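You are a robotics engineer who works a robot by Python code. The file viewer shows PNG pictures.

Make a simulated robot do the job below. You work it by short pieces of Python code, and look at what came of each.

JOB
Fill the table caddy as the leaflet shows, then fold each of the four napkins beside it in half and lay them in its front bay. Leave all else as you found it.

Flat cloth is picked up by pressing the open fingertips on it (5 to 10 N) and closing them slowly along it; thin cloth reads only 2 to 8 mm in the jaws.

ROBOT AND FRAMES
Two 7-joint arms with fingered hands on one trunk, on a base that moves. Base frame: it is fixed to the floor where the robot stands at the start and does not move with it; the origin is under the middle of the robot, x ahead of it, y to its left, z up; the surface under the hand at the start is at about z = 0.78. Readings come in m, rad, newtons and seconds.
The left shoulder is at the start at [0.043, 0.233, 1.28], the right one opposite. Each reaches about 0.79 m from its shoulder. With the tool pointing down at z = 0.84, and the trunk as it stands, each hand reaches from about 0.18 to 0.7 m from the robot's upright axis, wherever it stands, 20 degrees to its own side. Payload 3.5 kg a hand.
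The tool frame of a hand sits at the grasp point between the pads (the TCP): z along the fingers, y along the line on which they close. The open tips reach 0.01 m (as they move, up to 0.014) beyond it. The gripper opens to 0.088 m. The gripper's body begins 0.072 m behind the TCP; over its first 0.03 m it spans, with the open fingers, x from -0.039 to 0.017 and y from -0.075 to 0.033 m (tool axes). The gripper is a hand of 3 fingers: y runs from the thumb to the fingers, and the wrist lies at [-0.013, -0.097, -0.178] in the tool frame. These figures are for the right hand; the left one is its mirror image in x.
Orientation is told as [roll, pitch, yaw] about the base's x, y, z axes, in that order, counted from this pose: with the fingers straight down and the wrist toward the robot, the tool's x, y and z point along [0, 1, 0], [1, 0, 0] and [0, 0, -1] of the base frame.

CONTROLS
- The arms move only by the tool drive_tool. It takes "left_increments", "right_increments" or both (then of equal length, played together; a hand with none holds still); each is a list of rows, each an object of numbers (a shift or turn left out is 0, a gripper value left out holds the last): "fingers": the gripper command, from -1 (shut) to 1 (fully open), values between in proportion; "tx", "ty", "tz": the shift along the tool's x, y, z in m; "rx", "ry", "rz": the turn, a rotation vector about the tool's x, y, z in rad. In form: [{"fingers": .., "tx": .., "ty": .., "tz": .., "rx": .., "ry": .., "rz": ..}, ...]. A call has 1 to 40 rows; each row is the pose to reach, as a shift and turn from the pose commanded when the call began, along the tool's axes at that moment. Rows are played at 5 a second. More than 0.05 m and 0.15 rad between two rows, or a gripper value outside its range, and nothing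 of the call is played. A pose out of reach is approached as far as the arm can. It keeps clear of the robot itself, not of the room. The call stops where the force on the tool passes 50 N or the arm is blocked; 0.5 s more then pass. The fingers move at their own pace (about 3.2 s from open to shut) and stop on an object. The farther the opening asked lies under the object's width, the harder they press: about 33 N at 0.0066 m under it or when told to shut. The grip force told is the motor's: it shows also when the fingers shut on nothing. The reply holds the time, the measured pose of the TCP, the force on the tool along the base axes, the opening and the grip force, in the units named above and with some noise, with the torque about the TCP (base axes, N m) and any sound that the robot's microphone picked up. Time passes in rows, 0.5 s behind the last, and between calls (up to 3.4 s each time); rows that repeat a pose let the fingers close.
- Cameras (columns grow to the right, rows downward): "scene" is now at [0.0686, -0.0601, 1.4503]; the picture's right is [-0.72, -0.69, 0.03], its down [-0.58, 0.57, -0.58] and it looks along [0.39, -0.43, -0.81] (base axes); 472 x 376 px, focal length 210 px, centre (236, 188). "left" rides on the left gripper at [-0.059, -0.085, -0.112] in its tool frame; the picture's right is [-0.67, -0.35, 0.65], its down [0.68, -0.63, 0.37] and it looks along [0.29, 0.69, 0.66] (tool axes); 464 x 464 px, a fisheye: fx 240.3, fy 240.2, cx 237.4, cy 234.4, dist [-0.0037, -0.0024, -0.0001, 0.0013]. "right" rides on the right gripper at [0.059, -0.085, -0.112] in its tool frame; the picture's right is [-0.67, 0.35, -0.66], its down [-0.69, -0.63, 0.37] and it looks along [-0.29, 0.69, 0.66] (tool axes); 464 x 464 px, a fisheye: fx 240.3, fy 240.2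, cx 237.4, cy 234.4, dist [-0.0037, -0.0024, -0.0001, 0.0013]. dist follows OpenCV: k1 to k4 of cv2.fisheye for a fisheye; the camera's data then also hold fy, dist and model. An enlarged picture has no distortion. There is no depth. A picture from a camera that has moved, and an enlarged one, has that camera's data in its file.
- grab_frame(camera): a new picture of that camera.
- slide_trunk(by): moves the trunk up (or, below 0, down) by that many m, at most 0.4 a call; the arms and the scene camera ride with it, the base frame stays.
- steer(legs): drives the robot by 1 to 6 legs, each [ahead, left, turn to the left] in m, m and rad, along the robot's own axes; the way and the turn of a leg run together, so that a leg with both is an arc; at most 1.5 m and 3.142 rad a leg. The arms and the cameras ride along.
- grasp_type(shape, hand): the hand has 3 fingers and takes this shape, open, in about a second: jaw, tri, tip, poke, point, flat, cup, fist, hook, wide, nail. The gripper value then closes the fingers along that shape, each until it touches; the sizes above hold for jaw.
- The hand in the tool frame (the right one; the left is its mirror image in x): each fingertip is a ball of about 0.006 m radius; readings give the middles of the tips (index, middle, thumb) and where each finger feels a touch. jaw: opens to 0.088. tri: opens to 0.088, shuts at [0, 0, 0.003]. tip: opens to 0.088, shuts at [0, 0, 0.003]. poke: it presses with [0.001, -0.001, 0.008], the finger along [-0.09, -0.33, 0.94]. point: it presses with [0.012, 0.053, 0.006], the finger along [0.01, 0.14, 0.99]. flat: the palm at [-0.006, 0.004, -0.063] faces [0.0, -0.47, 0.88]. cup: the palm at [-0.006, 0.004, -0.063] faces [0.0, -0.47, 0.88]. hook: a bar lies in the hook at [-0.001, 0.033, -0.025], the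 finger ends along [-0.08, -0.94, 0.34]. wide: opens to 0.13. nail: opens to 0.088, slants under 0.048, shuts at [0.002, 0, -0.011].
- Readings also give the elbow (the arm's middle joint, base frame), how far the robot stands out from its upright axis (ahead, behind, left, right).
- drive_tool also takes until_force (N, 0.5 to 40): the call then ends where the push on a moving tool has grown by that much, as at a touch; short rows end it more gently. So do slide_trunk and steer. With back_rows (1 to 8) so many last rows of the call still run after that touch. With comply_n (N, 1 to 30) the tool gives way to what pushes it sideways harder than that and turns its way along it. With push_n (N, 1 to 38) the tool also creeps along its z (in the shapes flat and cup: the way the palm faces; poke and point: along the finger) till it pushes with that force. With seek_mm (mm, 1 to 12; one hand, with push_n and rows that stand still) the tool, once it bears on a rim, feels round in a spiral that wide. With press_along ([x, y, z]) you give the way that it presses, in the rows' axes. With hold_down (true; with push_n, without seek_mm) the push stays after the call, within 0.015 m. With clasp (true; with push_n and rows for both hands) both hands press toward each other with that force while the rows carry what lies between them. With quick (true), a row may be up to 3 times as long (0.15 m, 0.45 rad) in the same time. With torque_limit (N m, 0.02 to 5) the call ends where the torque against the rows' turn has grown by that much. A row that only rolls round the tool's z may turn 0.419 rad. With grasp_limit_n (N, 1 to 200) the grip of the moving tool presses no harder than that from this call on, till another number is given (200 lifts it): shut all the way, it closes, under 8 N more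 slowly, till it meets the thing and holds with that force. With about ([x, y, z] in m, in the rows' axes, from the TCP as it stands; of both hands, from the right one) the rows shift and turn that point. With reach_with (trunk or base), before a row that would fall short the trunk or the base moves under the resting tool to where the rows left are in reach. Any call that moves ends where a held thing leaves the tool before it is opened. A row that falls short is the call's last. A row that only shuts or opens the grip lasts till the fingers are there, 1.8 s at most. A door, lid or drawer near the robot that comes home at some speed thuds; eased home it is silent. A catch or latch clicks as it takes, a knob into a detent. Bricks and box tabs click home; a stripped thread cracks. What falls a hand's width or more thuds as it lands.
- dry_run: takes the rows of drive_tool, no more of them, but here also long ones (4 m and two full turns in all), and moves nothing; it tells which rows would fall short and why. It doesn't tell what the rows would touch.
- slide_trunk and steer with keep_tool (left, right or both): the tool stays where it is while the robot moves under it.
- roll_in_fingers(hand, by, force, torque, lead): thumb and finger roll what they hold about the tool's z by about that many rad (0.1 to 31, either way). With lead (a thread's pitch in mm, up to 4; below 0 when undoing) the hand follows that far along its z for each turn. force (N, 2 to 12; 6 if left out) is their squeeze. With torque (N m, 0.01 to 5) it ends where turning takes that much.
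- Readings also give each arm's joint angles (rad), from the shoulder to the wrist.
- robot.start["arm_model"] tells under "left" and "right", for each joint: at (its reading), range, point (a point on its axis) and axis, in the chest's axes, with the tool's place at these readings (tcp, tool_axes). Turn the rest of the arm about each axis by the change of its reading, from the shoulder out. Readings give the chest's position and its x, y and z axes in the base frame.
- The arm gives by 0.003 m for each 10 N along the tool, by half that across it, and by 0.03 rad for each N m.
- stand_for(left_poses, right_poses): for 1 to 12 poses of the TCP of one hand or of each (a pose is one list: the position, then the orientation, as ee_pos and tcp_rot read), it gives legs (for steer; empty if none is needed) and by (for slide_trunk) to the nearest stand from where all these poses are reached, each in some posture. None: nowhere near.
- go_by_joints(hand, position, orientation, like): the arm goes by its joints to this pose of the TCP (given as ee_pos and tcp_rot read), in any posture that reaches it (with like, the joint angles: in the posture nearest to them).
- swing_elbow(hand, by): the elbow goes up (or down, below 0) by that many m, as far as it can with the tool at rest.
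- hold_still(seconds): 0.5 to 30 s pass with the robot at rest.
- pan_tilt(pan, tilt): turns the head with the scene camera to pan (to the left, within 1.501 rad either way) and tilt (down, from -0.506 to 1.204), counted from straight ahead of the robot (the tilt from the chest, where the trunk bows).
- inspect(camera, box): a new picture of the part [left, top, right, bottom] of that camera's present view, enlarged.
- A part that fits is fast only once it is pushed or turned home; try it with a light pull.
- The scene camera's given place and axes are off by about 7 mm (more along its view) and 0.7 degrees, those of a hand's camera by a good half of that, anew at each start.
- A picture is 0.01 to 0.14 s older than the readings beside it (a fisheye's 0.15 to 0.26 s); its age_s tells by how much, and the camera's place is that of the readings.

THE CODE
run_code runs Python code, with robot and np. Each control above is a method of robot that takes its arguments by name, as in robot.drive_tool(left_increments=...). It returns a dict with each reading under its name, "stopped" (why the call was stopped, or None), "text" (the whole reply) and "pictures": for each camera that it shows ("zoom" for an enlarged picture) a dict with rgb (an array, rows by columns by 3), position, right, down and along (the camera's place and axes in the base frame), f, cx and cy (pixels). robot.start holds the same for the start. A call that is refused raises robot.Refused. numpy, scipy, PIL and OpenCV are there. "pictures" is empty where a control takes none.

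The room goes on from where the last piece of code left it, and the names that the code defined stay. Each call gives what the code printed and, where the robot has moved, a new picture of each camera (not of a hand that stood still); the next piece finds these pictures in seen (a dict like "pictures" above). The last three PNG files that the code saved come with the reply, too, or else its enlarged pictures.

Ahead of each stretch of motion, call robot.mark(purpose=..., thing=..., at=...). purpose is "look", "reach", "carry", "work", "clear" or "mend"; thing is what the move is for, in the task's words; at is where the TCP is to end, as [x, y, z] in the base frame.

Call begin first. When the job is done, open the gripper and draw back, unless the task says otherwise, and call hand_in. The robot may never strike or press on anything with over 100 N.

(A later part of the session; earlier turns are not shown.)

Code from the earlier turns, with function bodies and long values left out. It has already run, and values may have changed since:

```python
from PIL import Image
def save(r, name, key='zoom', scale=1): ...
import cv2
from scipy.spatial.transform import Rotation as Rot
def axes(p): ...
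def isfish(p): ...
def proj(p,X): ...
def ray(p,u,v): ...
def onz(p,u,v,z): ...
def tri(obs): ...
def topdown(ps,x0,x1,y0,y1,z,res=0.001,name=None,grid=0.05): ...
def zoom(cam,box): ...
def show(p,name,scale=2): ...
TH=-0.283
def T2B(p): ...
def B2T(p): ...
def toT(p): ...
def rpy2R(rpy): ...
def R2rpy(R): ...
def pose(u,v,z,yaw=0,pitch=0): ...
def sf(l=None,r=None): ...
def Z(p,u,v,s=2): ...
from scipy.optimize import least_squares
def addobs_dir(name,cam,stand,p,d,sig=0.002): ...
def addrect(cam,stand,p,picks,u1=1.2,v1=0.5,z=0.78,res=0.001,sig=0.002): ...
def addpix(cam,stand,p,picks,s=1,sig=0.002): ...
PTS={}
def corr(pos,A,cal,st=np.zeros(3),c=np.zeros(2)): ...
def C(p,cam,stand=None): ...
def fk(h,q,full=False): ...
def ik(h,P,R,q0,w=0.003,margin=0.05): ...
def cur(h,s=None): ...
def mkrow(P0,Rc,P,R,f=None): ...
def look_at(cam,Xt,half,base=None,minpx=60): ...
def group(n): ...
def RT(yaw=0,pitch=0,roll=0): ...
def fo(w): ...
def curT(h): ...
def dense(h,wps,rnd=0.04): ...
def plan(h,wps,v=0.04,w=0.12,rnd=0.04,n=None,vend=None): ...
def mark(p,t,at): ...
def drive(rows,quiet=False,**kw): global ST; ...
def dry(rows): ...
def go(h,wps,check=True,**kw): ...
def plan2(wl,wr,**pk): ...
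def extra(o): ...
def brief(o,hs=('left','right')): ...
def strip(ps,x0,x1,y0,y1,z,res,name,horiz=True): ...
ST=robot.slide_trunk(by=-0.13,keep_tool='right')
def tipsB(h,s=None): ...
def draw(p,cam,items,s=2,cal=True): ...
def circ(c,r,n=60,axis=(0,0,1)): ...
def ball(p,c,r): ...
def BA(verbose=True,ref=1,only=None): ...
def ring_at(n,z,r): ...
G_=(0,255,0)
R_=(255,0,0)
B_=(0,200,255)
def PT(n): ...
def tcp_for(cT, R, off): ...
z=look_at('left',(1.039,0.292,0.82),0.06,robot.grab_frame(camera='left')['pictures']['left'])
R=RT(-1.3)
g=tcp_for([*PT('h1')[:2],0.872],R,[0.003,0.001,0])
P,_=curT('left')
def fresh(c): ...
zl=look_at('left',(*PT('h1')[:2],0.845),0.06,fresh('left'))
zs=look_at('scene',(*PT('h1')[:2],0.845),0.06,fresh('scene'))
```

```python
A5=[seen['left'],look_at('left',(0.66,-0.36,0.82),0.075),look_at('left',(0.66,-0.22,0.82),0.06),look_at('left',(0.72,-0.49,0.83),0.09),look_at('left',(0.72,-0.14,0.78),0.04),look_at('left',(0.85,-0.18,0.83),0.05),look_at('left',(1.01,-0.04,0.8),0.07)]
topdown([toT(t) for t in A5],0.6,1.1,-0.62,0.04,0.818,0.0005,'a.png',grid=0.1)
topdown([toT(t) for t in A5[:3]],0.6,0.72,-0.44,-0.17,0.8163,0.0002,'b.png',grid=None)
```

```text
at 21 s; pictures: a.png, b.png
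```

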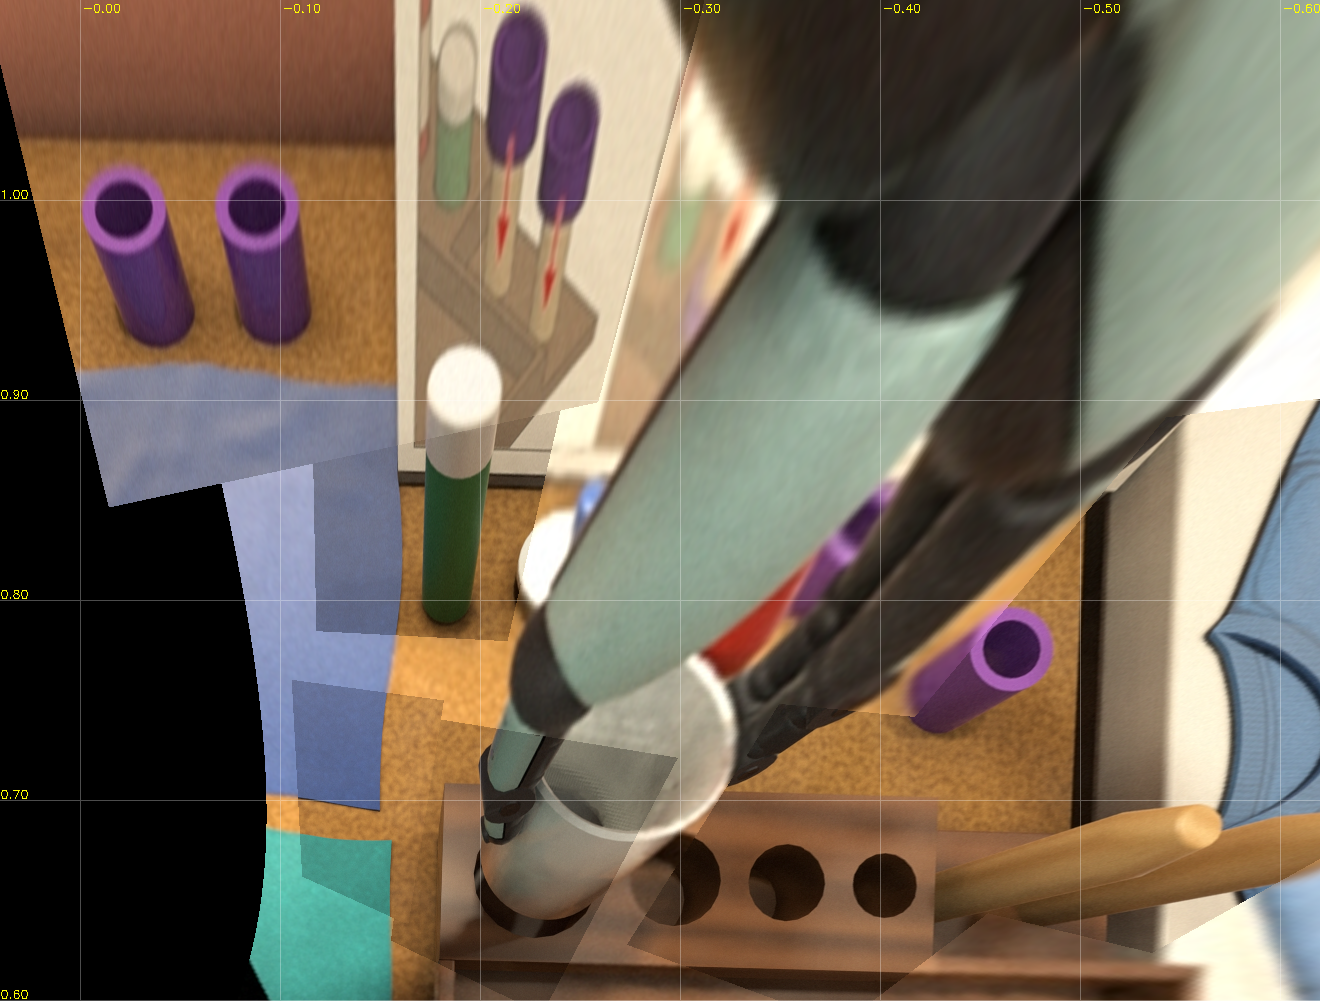

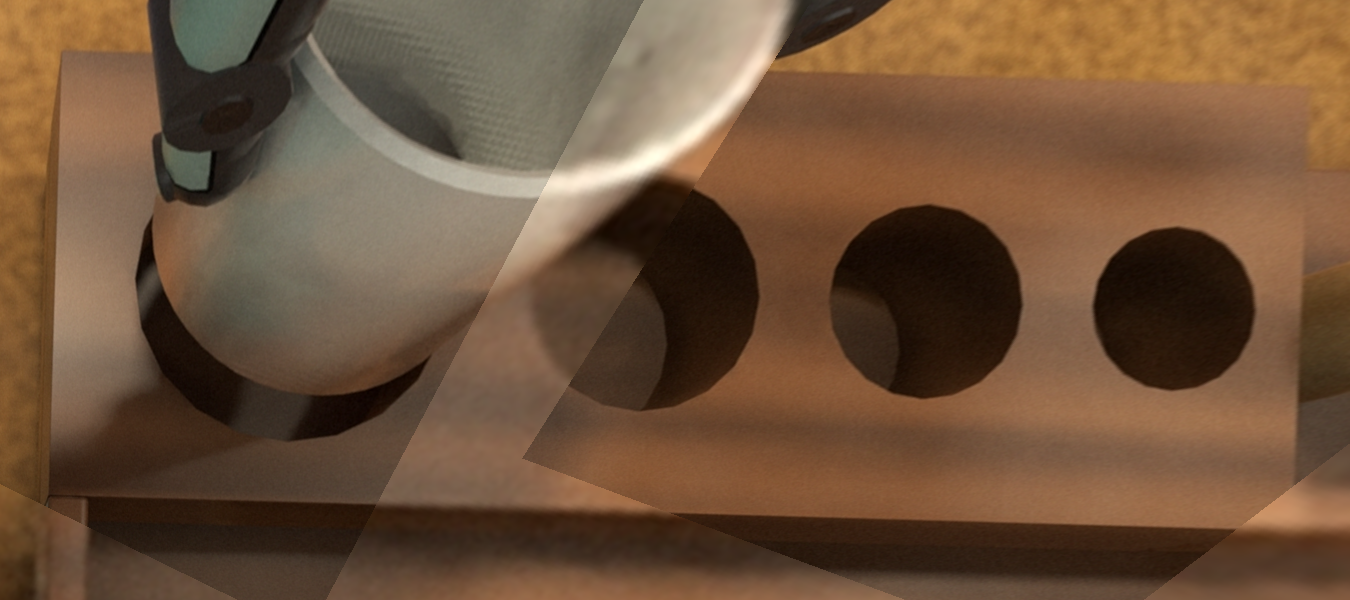

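```python
addrect('left',1,A5[1],dict(h1=(292,284),h2=(643,294),h3=(926,301.5),h4=(1174.5,308.5),hFL=(62,51),hFR=(1309,87)),u1=0.72,v1=-0.17,z=0.8163,res=0.0002,sig=0.001)
addrect('left',1,A5[1],dict(rA=(124,209),rB=(257,206),shk=(464,387),rD=(1011,648),p1=(1198,827),n_bNR=(380,810),n_tFR=(391,841)),u1=1.1,v1=0.04,z=0.818,res=0.0005,sig=0.002)
BA()
from scipy.ndimage import map_coordinates, gaussian_filter
def cyl_contours(q,c,ax,parts,n=48):
    """parts: ('rim',h,r[,side]) circle at height h along ax; ('side',h0,h1,r). side: 'near'/'far'/'all'"""
    ax=ax/np.linalg.norm(ax); o=np.array(q['position']); out=[]
    for pt in parts:
        hh=pt[1] if pt[0]=='rim' else (pt[1]+pt[2])/2
        w=o-(c+ax*hh); w=w-ax*(w@ax); D=np.linalg.norm(w); e1=w/D; e2=np.cross(ax,e1)
        if pt[0]=='rim':
            r=pt[2]; a=np.arccos(min(r/D,1)); sd=pt[3] if len(pt)>3 else 'all'
            t={'all':np.linspace(0,2*np.pi,n,endpoint=False),'near':np.linspace(-a,a,n//2),'far':np.linspace(a,2*np.pi-a,n//2)}[sd][:,None]
            X=c+ax*hh+r*(np.cos(t)*e1+np.sin(t)*e2); Tn=-np.sin(t)*e1+np.cos(t)*e2; out.append((X,Tn))
        else:
            r=pt[3]; a=np.arccos(min(r/D,1)); hs=np.linspace(pt[1],pt[2],n//3)[:,None]
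            for sg in(1,-1): out.append((c+ax*hs+r*(np.cos(a)*e1+sg*np.sin(a)*e2),np.tile(ax,(len(hs),1))))
    X=np.concatenate([a for a,b in out]); Tn=np.concatenate([b for a,b in out])
    uv=proj(q,X); t=proj(q,X+1e-4*Tn)-uv; t/=np.linalg.norm(t,axis=1,keepdims=True)+1e-12
    return uv,np.stack([-t[:,1],t[:,0]],1),np.linalg.norm(X-o,axis=1)
def fitcyl(views,c0,parts,ax0=(0,0,1),sig=(0.004,0.004,0.002,0.03,0.03),rng=(0.003,0.002,0.0012,0.0008),name=None,thr=3.0):
    """views: list of (corrected picture); c0 base frame. returns centre, axis"""
    ax0=np.array(ax0,float); x=np.zeros(5); ims=[gaussian_filter(np.asarray(q['rgb']).astype(float),(1,1,0)) for q in views]
    pl=parts if isinstance(parts[0],list) else [parts]*len(views)
    mk=lambda x:(c0+x[:3],ax0+np.array([x[3],x[4],0]))
    for rg in rng:
        tg=[]
        for q,im,pp in zip(views,ims,pl):
            uv,nn,L=cyl_contours(q,*mk(x),pp); k=max(3,int(rg*q['f']/L.mean())); s=np.arange(-k,k+0.1,0.5)
            S=uv[:,None]+s[None,:,None]*nn[:,None]
            val=np.stack([map_coordinates(im[...,ch],[S[...,1],S[...,0]],order=1,mode='nearest') for ch in range(3)],-1)
            gr=np.linalg.norm(np.gradient(val,axis=1),axis=-1)*2; j=gr.argmax(1); gm=gr.max(1)
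            H,W=im.shape[:2]; ok=(gm>thr)&(j>0)&(j<len(s)-1)&(uv[:,0]>3)&(uv[:,0]<W-4)&(uv[:,1]>3)&(uv[:,1]<H-4)
            tg.append((S[np.arange(len(j)),j],ok))
        def f(x):
            r=[]
            for q,(T,ok),pp in zip(views,tg,pl):
                uv,nn,L=cyl_contours(q,*mk(x),pp); r.append((((uv-T)*nn).sum(1)*L/q['f'])[ok]/max(0.0002,rg/5))
            return np.concatenate(r+[x/np.array(sig)])
        x=least_squares(f,x,loss='cauchy',x_scale=np.array(sig)).x
    c,ax=mk(x)
    if name:
        out=[]
        for q,(T,ok),pp in zip(views,tg,pl):
            im=np.array(Image.fromarray(np.asarray(q['rgb']).astype(np.uint8)).resize((int(q['rgb'].shape[1]*1.5),int(q['rgb'].shape[0]*1.5)),Image.LANCZOS))
            uv,_,_=cyl_contours(q,c,ax,pp)
            for a in (uv+0.5)*1.5-0.5:
                if np.all(np.abs(a)<1e4): cv2.circle(im,(int(round(a[0])),int(round(a[1]))),1,G_,-1)
            pad=np.zeros((696,im.shape[1],3),np.uint8); pad[:im.shape[0]]=im; out.append(pad)
        Image.fromarray(np.concatenate(out,1)).save(name)
    return c,ax/np.linalg.norm(ax)
zl2=look_at('left',(*PT('h1')[:2],0.86),0.062); zs2=look_at('scene',(*PT('h1')[:2],0.855),0.062)
VW=[C(zl2,'left'),C(zs2,'scene')]
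P,R=cur('left')
c,ax=fitcyl(VW,P+R@[0.004,0.001,-0.0145],[('rim',0,0.03),('side',-0.05,-0.005,0.03),('rim',-0.0575,0.0285,'near')],name='a.png')
print('cup top',B2T(c),B2T(ax),'bottom',B2T(c-0.058*ax),'tool',R.T@(c-P))
for v in ([VW[0]],[VW[1]],VW):
    h,_=fitcyl(v,PTS['h1'],[('rim',0,0.0308,'near')],sig=(0.003,0.003,0.0002,0.001,0.001),name='b.png'); print('hole',B2T(h))
```

```text
rms mm 0.5482557861822674 [('cup', 'right', 1, 2.5), ('n_tFR', 'right', 1, 1.9), ('hFL', 'left', 0, 1.7), ('n_cFL', 'right', 1, 1.6), ('shk', 'right', 0, 1.6), ('n_bNR', 'right', 1, 1.4)]
{'scene': array([-0.0026,  0.0044,  0.0082, -0.004 , -0.0044,  0.0137]), 'left': array([ 0.003 , -0.0028,  0.0005, -0.0047,  0.0009, -0.0101]), 'right': array([-0.0013,  0.0047, -0.0019,  0.0003, -0.004 ,  0.0055])} {0: array([-0.0005, -0.0004, -0.0003]), 1: array([0., 0., 0.])} {'deck': np.float64(0.8169714632667057), 'peg': np.float64(0.8590052059624543), 'ring': np.float64(0.8053767222418088), 'table': np.float64(0.782208988620808)}
cup [1.0381 0.2915 0.8396]
h1 [ 0.659  -0.2285  0.8169]
h2 [ 0.6577 -0.2978  0.817 ]
h3 [ 0.6568 -0.3539  0.817 ]
h4 [ 0.6558 -0.4027  0.8171]
hFL [ 0.7041 -0.1825  0.8169]
hFR [ 0.6994 -0.4283  0.8171]
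hNR [ 0.6126 -0.4274  0.8169]
hot [ 0.7424 -0.2895  0.9008]
knob [ 0.8492 -0.2563  0.8139]
lid [ 0.849  -0.2567  0.7905]
p1 [ 0.6584 -0.4593  0.859 ]
p2 [ 0.6575 -0.5212  0.859 ]
rA [ 1.0124 -0.0116  0.8054]
rB [ 1.0143 -0.0815  0.8054]
rC [ 0.8504 -0.4045  0.8054]
rD [ 0.7876 -0.4848  0.8054]
shk [ 0.8423 -0.1859  0.8458]
vin [1.0369 0.1441 0.9252]
cup top [ 0.6614 -0.2289  0.8868] [ 0.027  -0.0048  0.9996] bottom [ 0.6599 -0.2286  0.8288] tool [ 0.0035  0.0001 -0.0151]
hole [ 0.6584 -0.2288  0.8169]
hole [ 0.6588 -0.2288  0.817 ]
hole [ 0.6586 -0.2288  0.817 ]
at 21 s; pictures: a.png, b.png
```

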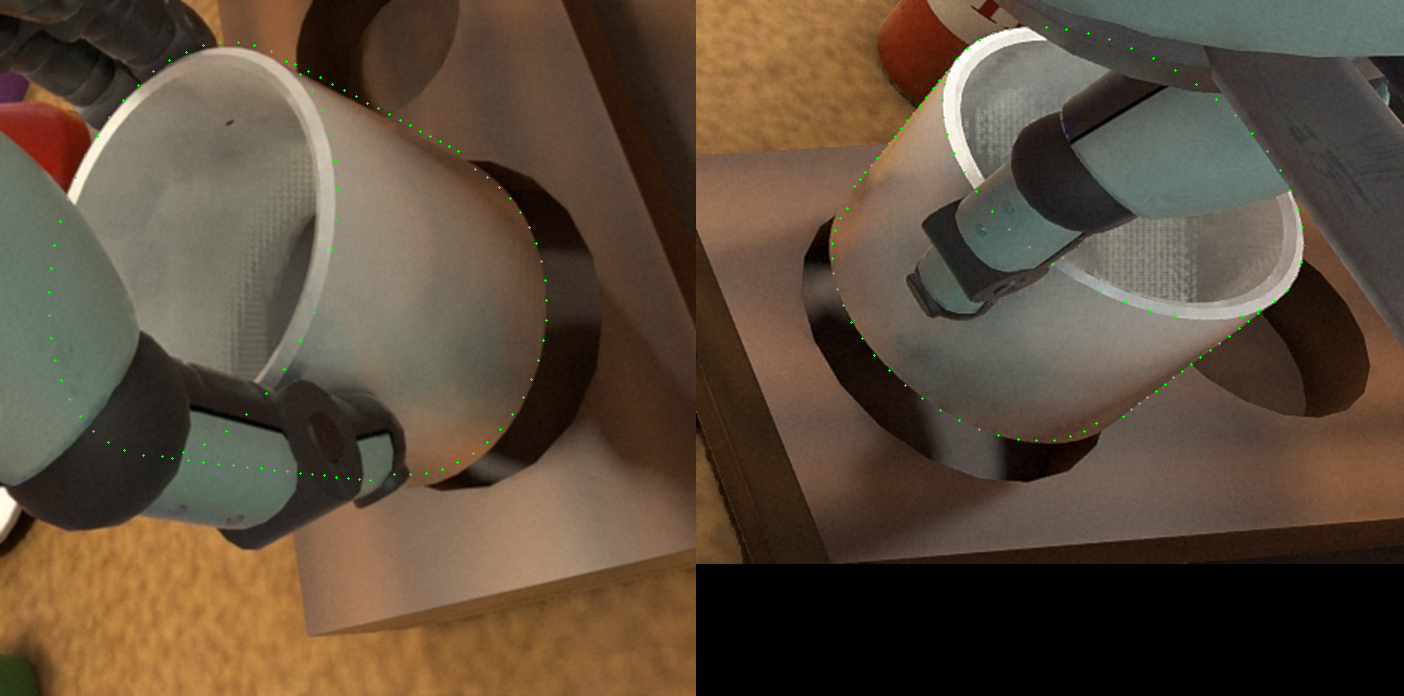

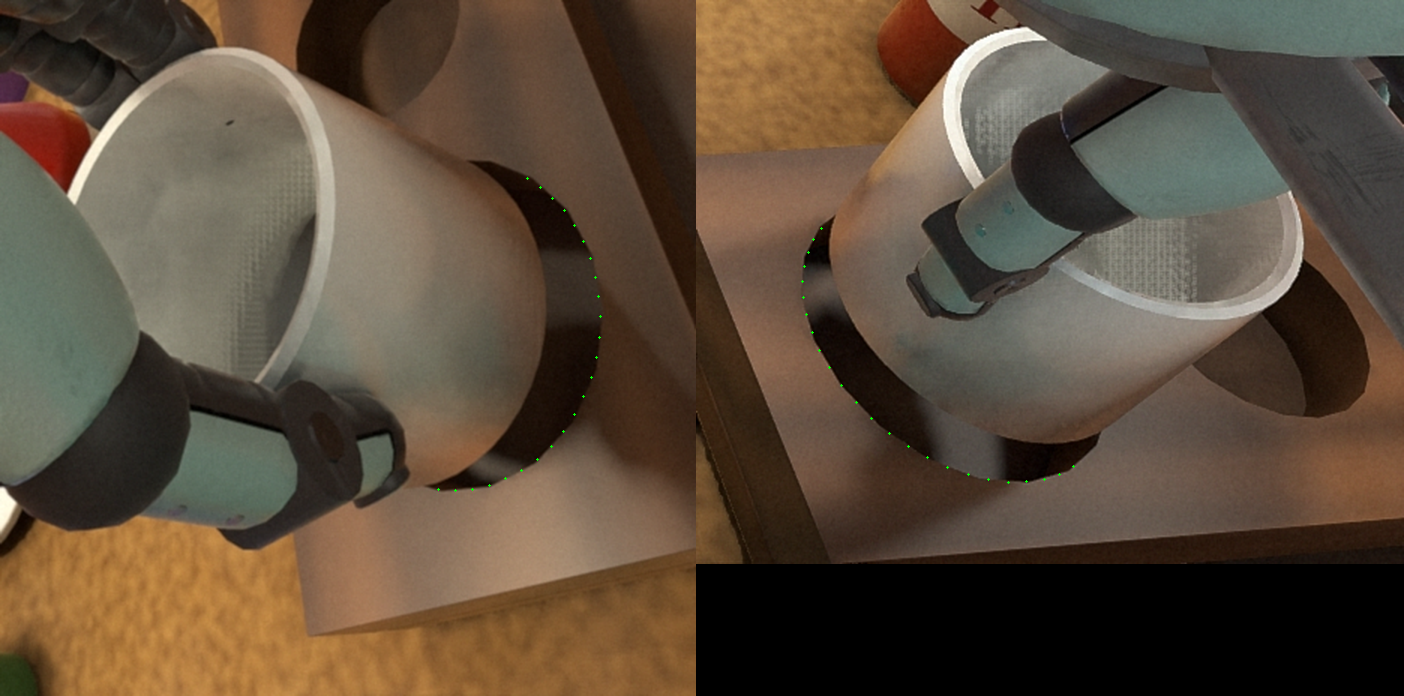

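```python
def aligned(h,cb,ax,target,k=1.0):
    """TCP pose (table pos, R) that puts held point cb (base) at target (base) with axis made vertical by fraction k"""
    P,R=cur(h); rv=np.cross(ax,[0,0,1.])*k; Q=Rot.from_rotvec(rv).as_matrix()
    return B2T(np.asarray(target)+Q@(P-cb)),Q@R
cb=c-0.058*ax
g,Rg=aligned('left',cb+T2B([0.0004,0,0]),ax,T2B([0.6586,-0.2288,0.821]),0.7)
print(g,R2rpy(Rg)-[0,0,TH])
go('left',[(g,Rg,None,0.002),(g-[0,0,0.030],)],v=0.005,until_force=6)
```

```text
[ 0.6556 -0.2297  0.8638] [ 0.0213 -0.0064 -1.295 ]
DRY {'left': 8} every row is in reach
t 23.4 stopped stopped in row 8 (left hand): the force on the tool changed by as much as was asked; the commanded pose now lies on the row's line, as far along as the tool got base [0.2455 0.0007] -0.282 chest [ 0.3358 -0.0021  0.9669] trunk [-0.066, 0.389]
left T [ 0.6559 -0.2295  0.8379] rpy [ 0.016 -0.007 -1.297] F [1.7 1.5 2.1] open 0.0505 grip 11.2 elbow [0.685 0.147 0.965] q [1.969, 0.218, -1.11, 1.67, 1.597, -1.435, 0.997]
  ! left_touch: [[-0.0043, 0.0263, 0.0034], [0.0076, 0.0289, 0.0037], [-0.0004, -0.03, 0.0023]]
  ! left joints allow a turn about the tool's z of: [1.222, -0.698]
  ! stopped in row 8 (left hand): the force on the tool changed by as much as was asked; the commanded pose now lies on the row's line, as far along as the tool got
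at 23 s; pictures: scene, left
```

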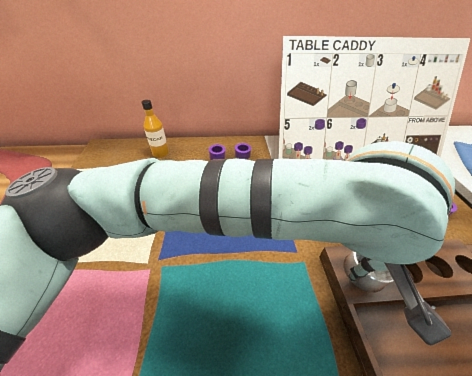

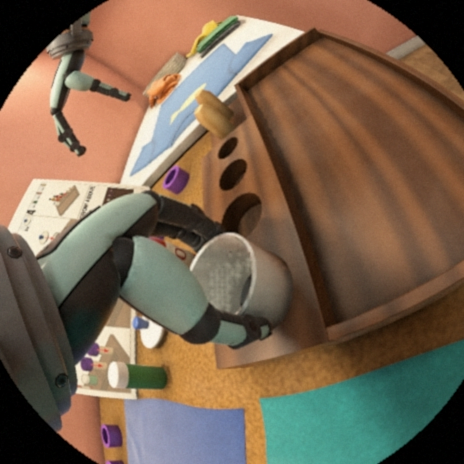

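```python
def dryw(h,wps):
    P0,Rc=cur(h); rows=[mkrow(P0,Rc,T2B(p),R) for p,R in wps]; return dry({h:rows})
kn=PT('knob')[:2]; h1=PT('h1')[:2]
for y0,y1 in ((0,0),(0,0.8),(0,1.3),(-0.3,1.0)):
    print(y0,y1); dryw('right',[([*kn,0.93],RT(y0)),([*kn,0.805],RT(y0)),([*kn,0.93],RT(y0)),([*h1,0.93],RT(y1)),([*h1,0.875],RT(y1))])
for y0,y1 in ((0,0),(0.3,0.8),(0.6,1.3)):
    print('hot',y0,y1); dryw('right',[([*PT('hot')[:2],0.94],RT(y0)),([*PT('hot')[:2],0.89],RT(y0)),([*PT('hot')[:2],0.945],RT(y0)),([*PT('h3')[:2],0.945],RT(y1)),([*PT('h3')[:2],0.90],RT(y1))])
for y0,y1 in ((0.2,0),(0.2,-0.5),(0.2,0.5)):
    print('ring',y0,y1); dryw('right',[([0.85,-0.2,0.95],RT(y0)),([*PT('rA')[:2],0.85],RT(y0)),([*PT('rA')[:2],0.795],RT(y0)),([0.85,-0.15,0.95],RT(y0)),([*PT('p1')[:2],0.93],RT(y1)),([*PT('p1')[:2],0.83],RT(y1))])
```

```text
0 0
DRY {'right': 5} right hand would fall short: row 4, 5 (row 4: the arm would meet the other arm; short by 0.086 m and 0.0 rad; the last pose is in reach with the trunk moved by -0.05 m; with reach_with the robot looks for a place from which the rows are in reach)
0 0.8
DRY {'right': 5} every row is in reach
0 1.3
DRY {'right': 5} every row is in reach
-0.3 1.0
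DRY {'right': 5} every row is in reach
hot 0 0
DRY {'right': 5} every row is in reach
hot 0.3 0.8
DRY {'right': 5} every row is in reach
hot 0.6 1.3
DRY {'right': 5} every row is in reach
ring 0.2 0
DRY {'right': 6} right hand would fall short: row 3 (row 3: the arm would meet the other arm; short by 0.034 m and 0.0 rad; another posture of the arm reaches the last pose; with reach_with the robot looks for a place from which the rows are in reach)
ring 0.2 -0.5
DRY {'right': 6} right hand would fall short: row 3 (row 3: the arm would meet the other arm; short by 0.034 m and 0.0 rad; another posture of the arm reaches the last pose; with reach_with the robot looks for a place from which the rows are in reach)
ring 0.2 0.5
DRY {'right': 6} right hand would fall short: row 3 (row 3: the arm would meet the other arm; short by 0.034 m and 0.0 rad; another posture of the arm reaches the last pose; with reach_with the robot looks for a place from which the rows are in reach)
at 23 s; pictures: scene
```

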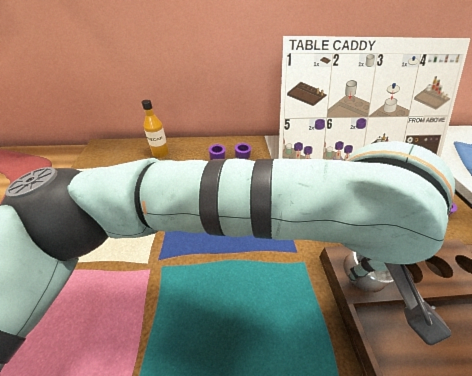

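```python
P,R=curT('left')
mark('clear','white pot (leaflet step 2)',P+[0,0,0.05])
P0,Rc=cur('left')
rows=[mkrow(P0,Rc,P0,Rc,fo(0.076))]+[mkrow(P0,Rc,P0+[0,0,dz],Rc,fo(0.076)) for dz in (0.015,0.04,0.06)]
drive({'left':rows})
gk=tcp_for([*PT('knob')[:2],0.808],RT(-0.1),[-0.001,0,0]); gv=tcp_for([*PT('vin')[:2],0.9205],RT(0),[0.001,0,0])
mark('reach','lid (leaflet step 3) and vinegar bottle',gk)
wl=[([0.74,-0.08,0.945],RT(-0.8),None,0.08),(gv+[-0.01,0,0.04],RT(0),fo(0.046),0.02),(gv,)]
wr=[([0.80,-0.40,0.955],RT(0.2,-0.1),None,0.05),(gk+[0,-0.005,0.135],RT(-0.1),fo(0.042),0.03),(gk+[0,0,0.03],)]
rows=plan2(wl,wr)
if dry(rows): drive(rows)
zr=look_at('right',(*PT('knob')[:2],0.80),0.045,fresh('right')); zl=look_at('left',(*PT('vin')[:2],0.90),0.04,fresh('left'))
Image.fromarray(draw(zr,'right',[(ring_at('lid',0.7905,0.03),G_),(ring_at('knob',0.812,0.008),R_)])).save('a.png')
Image.fromarray(draw(zl,'left',[(ring_at('vin',0.925,0.0105),G_),(ring_at('vin',0.91,0.0105),R_)])).save('b.png')
```

```text
t 25.7 stopped None base [0.2455 0.0007] -0.282 chest [ 0.3358 -0.0022  0.967 ] trunk [-0.066, 0.389]
left T [ 0.6561 -0.2302  0.8977] rpy [ 0.016 -0.007 -1.297] F [ 1.1 -1.6  1.2] open 0.0751 grip 0.0 elbow [0.682 0.143 1.006] q [2.091, 0.239, -1.038, 1.618, 1.752, -1.496, 0.991]
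  ! left joints allow a turn about the tool's z of: [1.047, -0.698]
DRY {'left': 17, 'right': 17} every row is in reach
t 30.3 stopped None base [0.2455 0.0007] -0.282 chest [ 0.3366 -0.0006  0.9677] trunk [-0.066, 0.389]
left T [1.0368 0.1434 0.9202] rpy [-0.005  0.    -0.002] F [ 0.2 -0.9  0.1] open 0.0476 grip 0.1 elbow [0.688 0.284 1.026] q [2.033, 0.712, -1.1, 0.838, 1.634, -1.541, 1.031]
right T [ 0.8487 -0.2547  0.8397] rpy [-0.003  0.002 -0.096] F [-0.7 -2.6 -0.1] open 0.0412 grip 0.1 elbow [ 0.535 -0.42   1.129] q [-0.421, 2.463, 0.763, 1.897, 1.686, -0.934, 1.499]
  ! left joints allow a turn about the tool's z of: [0.698, -0.698]
  ! right joints allow a turn about the tool's z of: [0.698, -1.571]
at 30 s; pictures: scene, right, left, a.png, b.png
```

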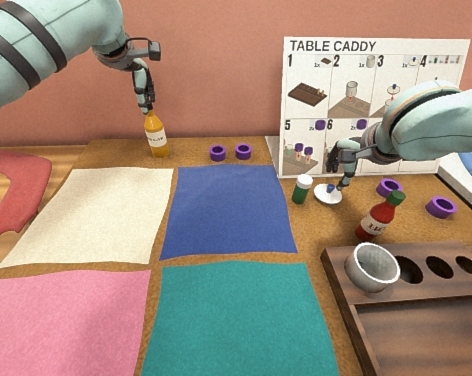

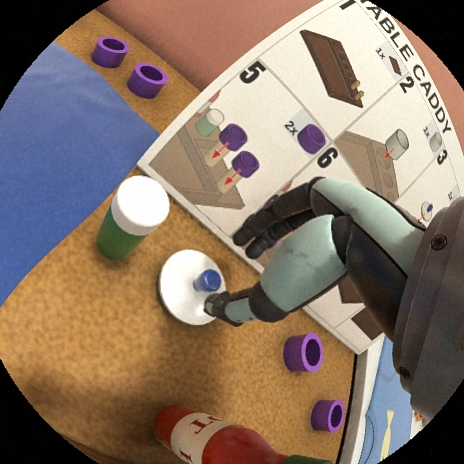

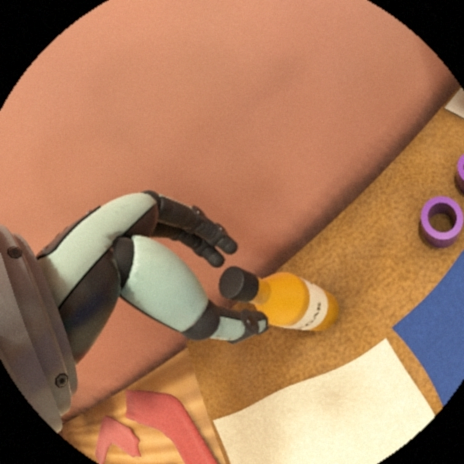

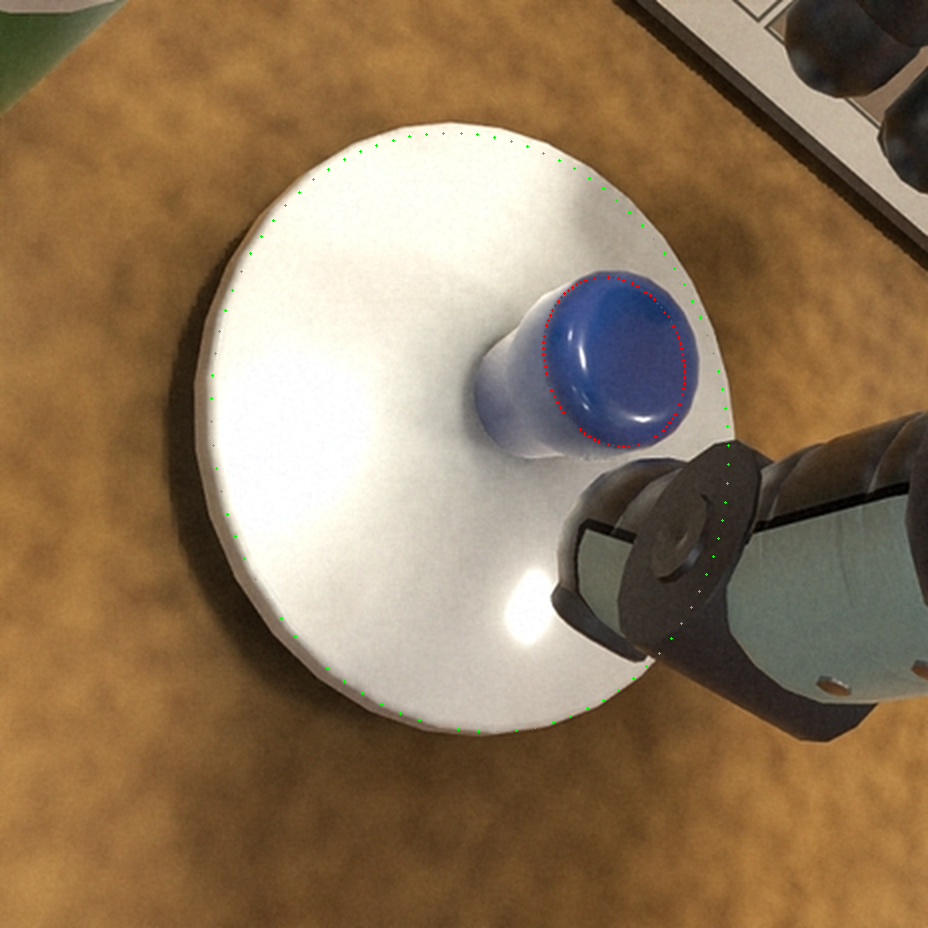

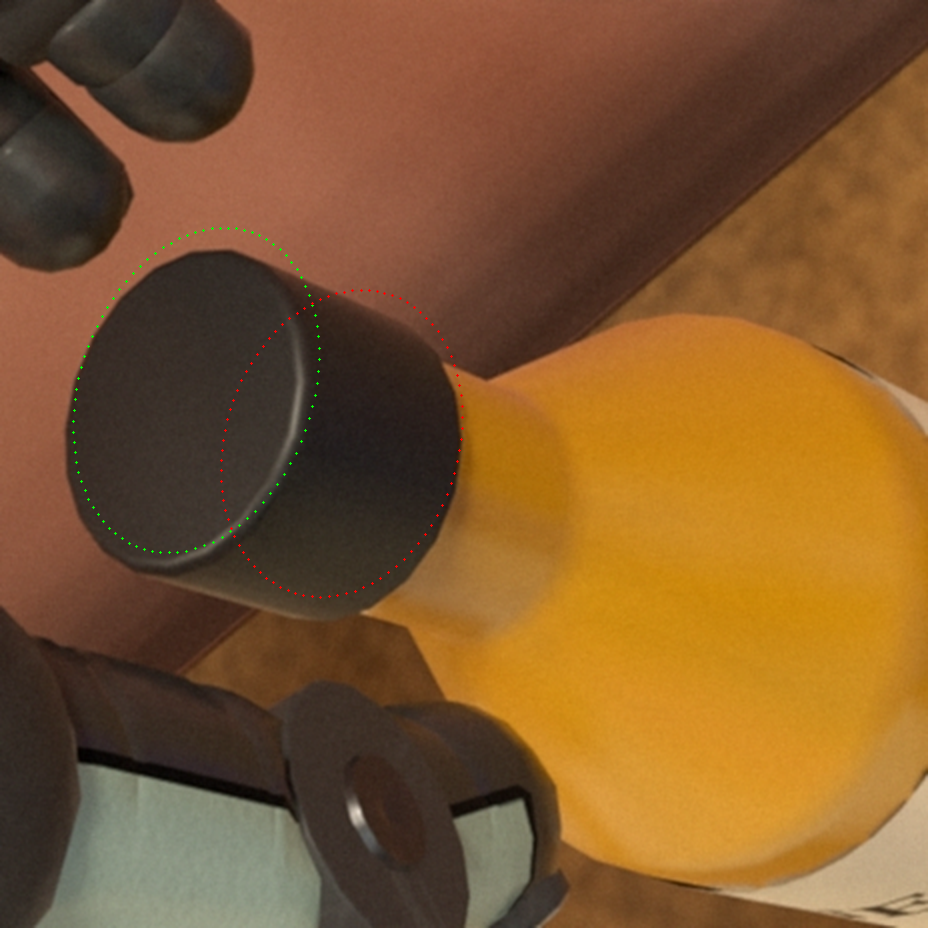

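```python
zs=look_at('scene',(*PT('h1')[:2],0.84),0.055)
cupc,cupax=fitcyl([C(zs,'scene')],T2B([0.6586,-0.2288,0.853]),[('rim',0,0.03),('side',-0.03,-0.003,0.03)],sig=(0.002,0.002,0.0005,0.01,0.01),name='a.png'); print(B2T(cupc),cupax)
g=gk+[0.0005,0,0]
rr=plan('right',[(g,RT(-0.1),fo(0.034))],v=0.015)
Pl,Rl=cur('left'); tl=T2B(gv+[-0.001,0,0])
rl=[mkrow(Pl,Rl,tl,RT(0),fo(0.036)) for _ in rr]
drive({'left':rl,'right':rr},quiet=True)
drive({'left':[{'fingers':-1}],'right':[{'fingers':-1}]},grasp_limit_n=14)
print(ST['left_fingertips'],ST['right_fingertips'])
```

```text
[ 0.6593 -0.2291  0.8526] [ 0.0025 -0.0003  1.    ]
t 33.3 stopped None base [0.2455 0.0007] -0.282 chest [ 0.3372 -0.0007  0.9669] trunk [-0.066, 0.389]
left T [1.0362 0.1432 0.9204] rpy [ 0.005  0.    -0.002] F [-0.  -0.2  3.4] open 0.0107 grip 11.6 elbow [0.688 0.284 1.026] q [2.037, 0.712, -1.103, 0.843, 1.634, -1.552, 1.038]
right T [ 0.85   -0.255   0.8079] rpy [ 0.005 -0.004 -0.103] F [ 0.4 -0.1  0. ] open 0.0107 grip 14.0 elbow [ 0.546 -0.427  1.109] q [-0.564, 2.447, 0.846, 1.908, 1.543, -0.929, 1.597]
  ! left_mean force: [-0.15, 0.0, 3.6]
  ! left_touch: [[-0.0039, 0.0079, 0.004], [0.0066, 0.0083, 0.003], [0.0025, -0.0117, 0.0021]]
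  ! right_mean force: [0.51, 0.33, -0.11]
  ! right_touch: [[0.0039, 0.0103, 0.0017], [-0.0061, 0.0067, 0.0016], [0.0012, -0.0068, 0.0007]]
  ! left joints allow a turn about the tool's z of: [0.698, -0.698]
  ! right joints allow a turn about the tool's z of: [0.524, -1.571]
[[-0.0051, 0.0113, 0.0038], [0.0085, 0.0111, 0.0038], [0.0015, -0.0149, 0.0027]] [[0.0053, 0.0134, 0.0032], [-0.0096, 0.0083, 0.0033], [0.0009, -0.0096, 0.001]]
at 33 s; pictures: scene, right, left, a.png
```

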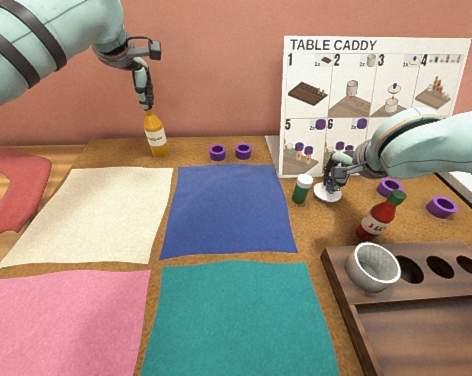

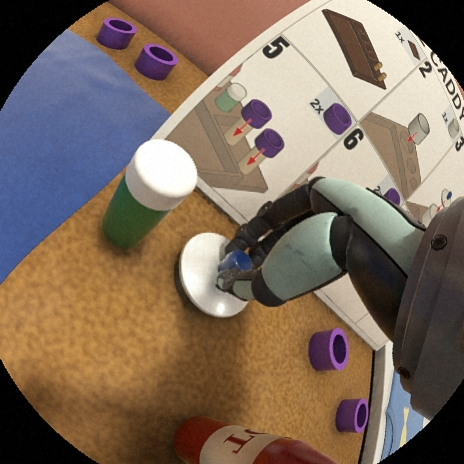

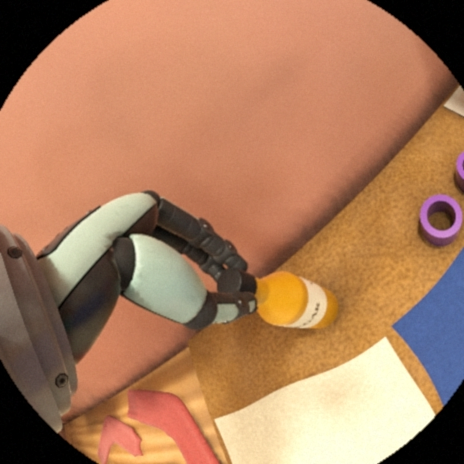

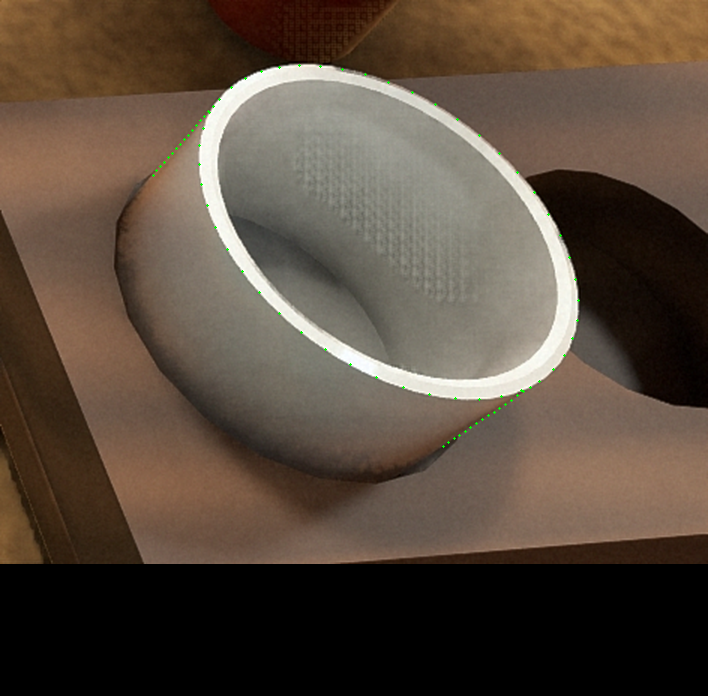

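```python
P,R=curT('right'); Rg=RT(0.9)
g=tcp_for([*B2T(cupc)[:2],0.8865],Rg,[-0.001,0.001,0])
mark('carry','lid (leaflet step 3)',g-[0,0,0.013])
go('right',[(P+[0,0.003,0.10],RT(-0.05),None,0.045),([0.75,-0.212,0.925],RT(0.35),None,0.05),(g+[0.003,0,0.03],Rg,None,0.015),(g,)],v=0.04)
zr=look_at('right',(*PT('h1')[:2],0.86),0.05,fresh('right')); zs=look_at('scene',(*PT('h1')[:2],0.86),0.05,fresh('scene'))
VW=[C(zr,'right'),C(zs,'scene')]
P,R=cur('right')
c,ax=fitcyl(VW,P+R@[-0.001,0.001,0.0185],[[('rim',0,0.0305,'far'),('rim',-0.002,0.0305,'near')]]*2,sig=(0.003,0.003,0.002,0.05,0.05),name='a.png')
print('lid',B2T(c),B2T(ax),'tool',R.T@(c-P))
```

```text
DRY {'right': 13} every row is in reach
t 36.4 stopped None base [0.2455 0.0007] -0.282 chest [ 0.3367 -0.0009  0.967 ] trunk [-0.066, 0.389]
right T [ 0.6576 -0.2291  0.8866] rpy [0.002 0.002 0.899] F [-2.  -2.5  0.1] open 0.0104 grip 13.8 elbow [ 0.416 -0.528  1.034] q [-0.243, 1.81, 1.012, 2.381, 2.278, -1.178, 0.384]
  ! left_touch: [[-0.0044, 0.0078, 0.0041], [0.0081, 0.0073, 0.0019], [0.0015, -0.0111, 0.0024]]
  ! right_touch: [[0.003, 0.01, 0.0021], [-0.005, 0.0072, 0.0016], [0.0004, -0.0062, 0.0016]]
  ! right joints allow a turn about the tool's z of: [0.524, -0.698]
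lid [ 0.6579 -0.228   0.871 ] [0.0151 0.0454 0.9989] tool [0.0005 0.0011 0.0156]
at 36 s; pictures: scene, right, a.png
```

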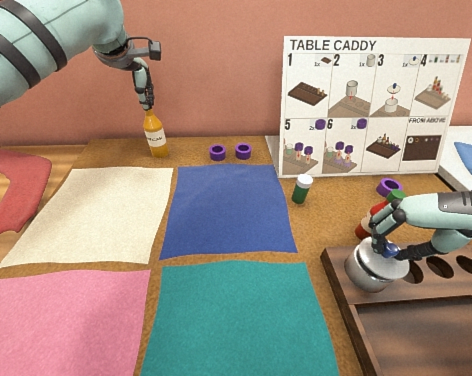

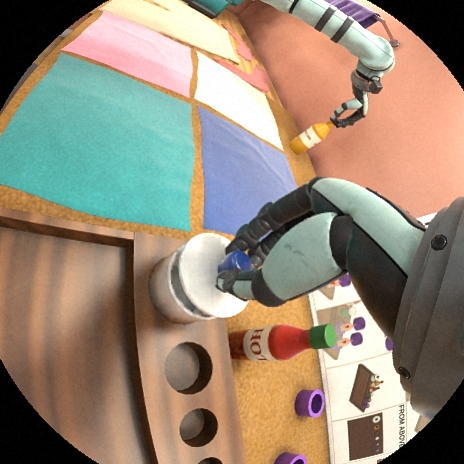

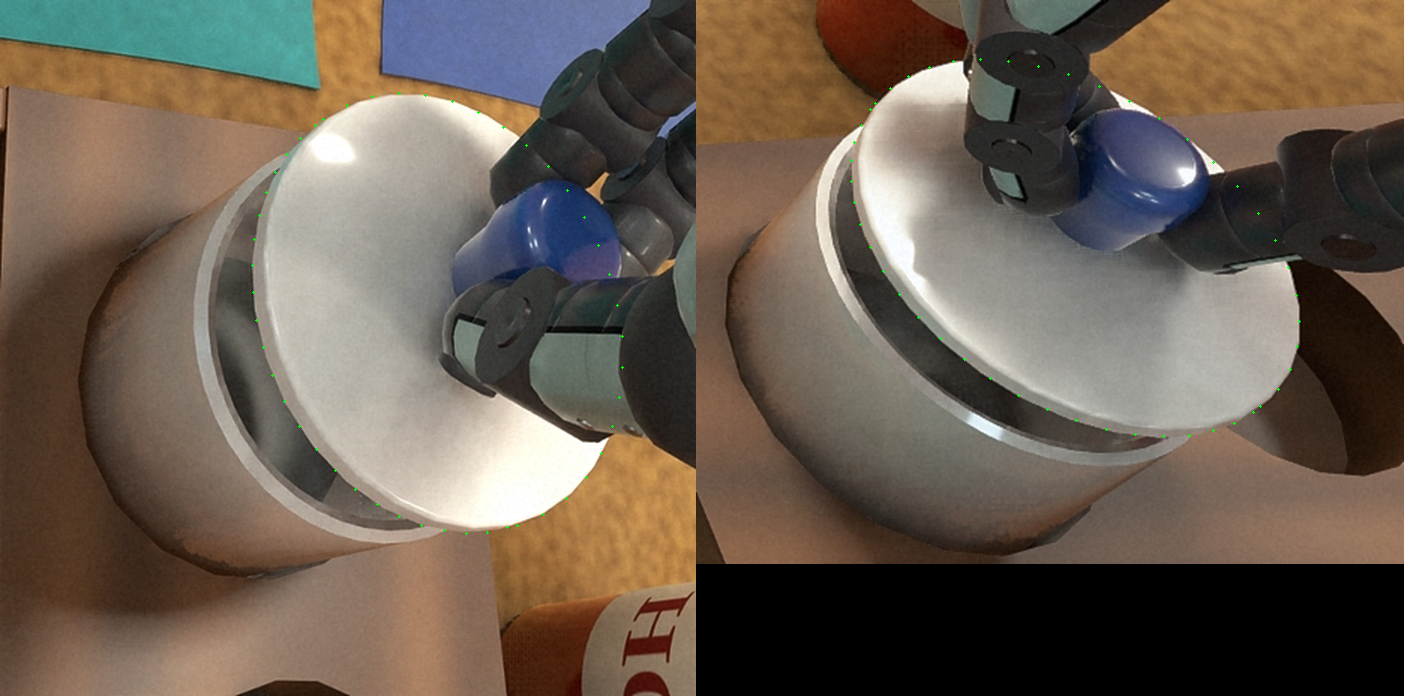

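```python
for v in ([VW[0]],[VW[1]],VW):
    h,_=fitcyl(v,cupc,[('rim',0,0.03,'near')],sig=(0.002,0.002,0.0002,0.001,0.001),rng=(0.0015,0.001,0.0006)); print('cup',B2T(h))
g,Rg=aligned('right',c,ax,np.array([h[0],h[1],0.863]),0.9); print(g)
go('right',[(g,Rg,None,0.002),(g-[0,0,0.013],)],v=0.004,w=0.03,until_force=5)
zr=look_at('right',(*PT('h1')[:2],0.85),0.05,fresh('right')); zs=look_at('scene',(*PT('h1')[:2],0.85),0.05,fresh('scene'))
VW=[C(zr,'right'),C(zs,'scene')]
P,R=cur('right')
c,ax=fitcyl(VW,P+R@[0.0005,0.0011,0.0156],[[('rim',0,0.0305,'far'),('rim',-0.002,0.0305,'near')]]*2,sig=(0.003,0.003,0.002,0.05,0.05),name='a.png')
print('lid',B2T(c),B2T(ax),'tool',R.T@(c-P))
```

```text
cup [ 0.66   -0.2281  0.8526]
cup [ 0.6593 -0.2291  0.8526]
cup [ 0.6593 -0.2291  0.8526]
[ 0.6588 -0.2308  0.8785]
DRY {'right': 6} every row is in reach
t 38.2 stopped stopped in row 6 (right hand): the force on the tool changed by as much as was asked; the commanded pose now lies on the row's line, as far along as the tool got base [0.2456 0.0007] -0.282 chest [ 0.3366 -0.0011  0.9669] trunk [-0.066, 0.389]
right T [ 0.6593 -0.2311  0.8702] rpy [ 0.014 -0.038  0.899] F [-0.2 -2.3  0.6] open 0.0104 grip 13.7 elbow [ 0.409 -0.532  1.022] q [-0.262, 1.766, 0.96, 2.403, 2.208, -1.098, 0.33]
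  ! left_touch: [[-0.0034, 0.0071, 0.0042], [0.0068, 0.007, 0.003], [-0.0004, -0.0117, 0.0037]]
  ! right_touch: [[0.0046, 0.0089, 0.0011], [-0.0057, 0.0065, 0.0017], [0.0014, -0.0055, 0.001]]
  ! right joints allow a turn about the tool's z of: [0.349, -0.698]
  ! stopped in row 6 (right hand): the force on the tool changed by as much as was asked; the commanded pose now lies on the row's line, as far along as the tool got
lid [ 0.6594 -0.2291  0.856 ] [-0.0116  0.0238  0.9996] tool [0.0009 0.0011 0.0142]
at 38 s; pictures: scene, right, a.png
```

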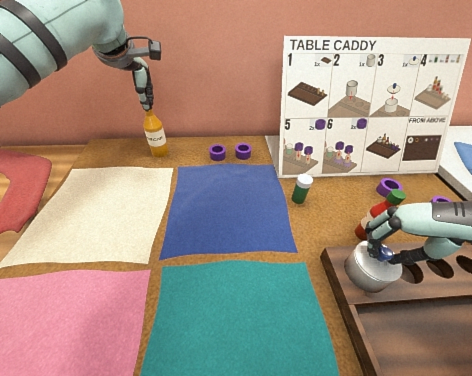

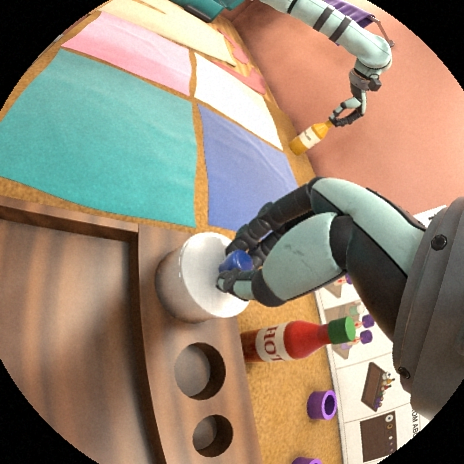

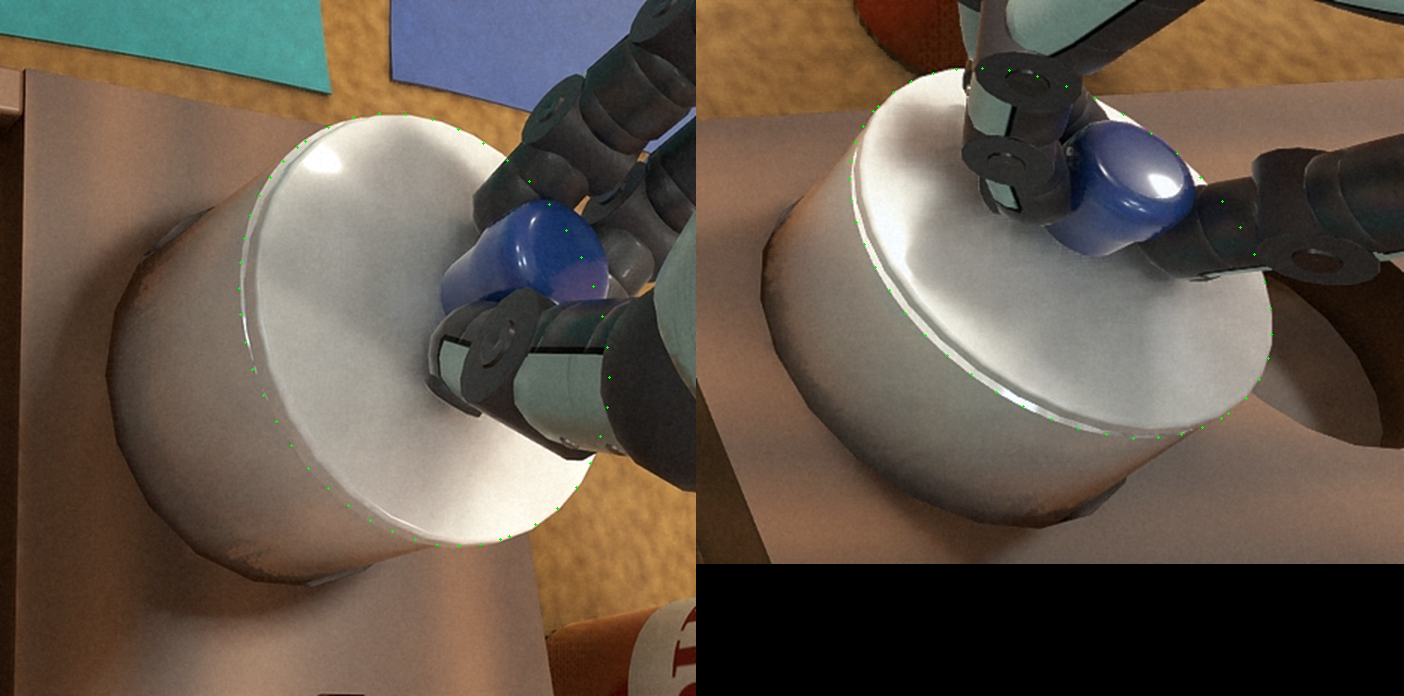

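```python
P,R=curT('right'); mark('clear','lid (leaflet step 3)',P+[0,0,0.03])
Rg=RT(0.45); gh=tcp_for([*PT('hot')[:2],0.8955],Rg,[-0.0012,0,0])
drive({'right':[{'fingers':fo(0.032)}]},quiet=True)
mark('reach','hot sauce bottle (leaflet step 4)',gh)
go('right',[(P+[0,0,0.06],R,fo(0.04),0.03),(gh+[0,0,0.04],Rg,fo(0.044),0.02),(gh,)],v=0.035)
zr=look_at('right',(*PT('hot')[:2],0.865),0.055,fresh('right')); zs=look_at('scene',(*PT('hot')[:2],0.845),0.075,fresh('scene'))
it=[(ring_at('hot',0.9008,0.011),G_),(ring_at('hot',0.884,0.011),G_),(ring_at('hot',0.785,0.018),R_),(ring_at('hot',0.845,0.018),B_)]
Image.fromarray(draw(zr,'right',it)).save('a.png'); Image.fromarray(draw(zs,'scene',it)).save('b.png')
show(look_at('scene',(*PT('h1')[:2],0.85),0.05),'c.png')
```

```text
DRY {'right': 9} every row is in reach
t 42.6 stopped None base [0.2455 0.0007] -0.282 chest [ 0.3369 -0.001   0.967 ] trunk [-0.066, 0.389]
right T [ 0.7416 -0.2879  0.8955] rpy [0.004 0.    0.449] F [ 0.7 -1.2  0. ] open 0.0432 grip 0.2 elbow [ 0.431 -0.519  1.05 ] q [-0.255, 1.892, 0.941, 2.154, 2.063, -1.189, 0.707]
  ! left_touch: [[-0.0033, 0.0066, 0.0046], [0.0073, 0.0083, 0.0036], [0.0031, -0.0112, 0.0038]]
  ! right joints allow a turn about the tool's z of: [1.745, -0.873]
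at 43 s; pictures: scene, right, a.png, b.png, c.png
```

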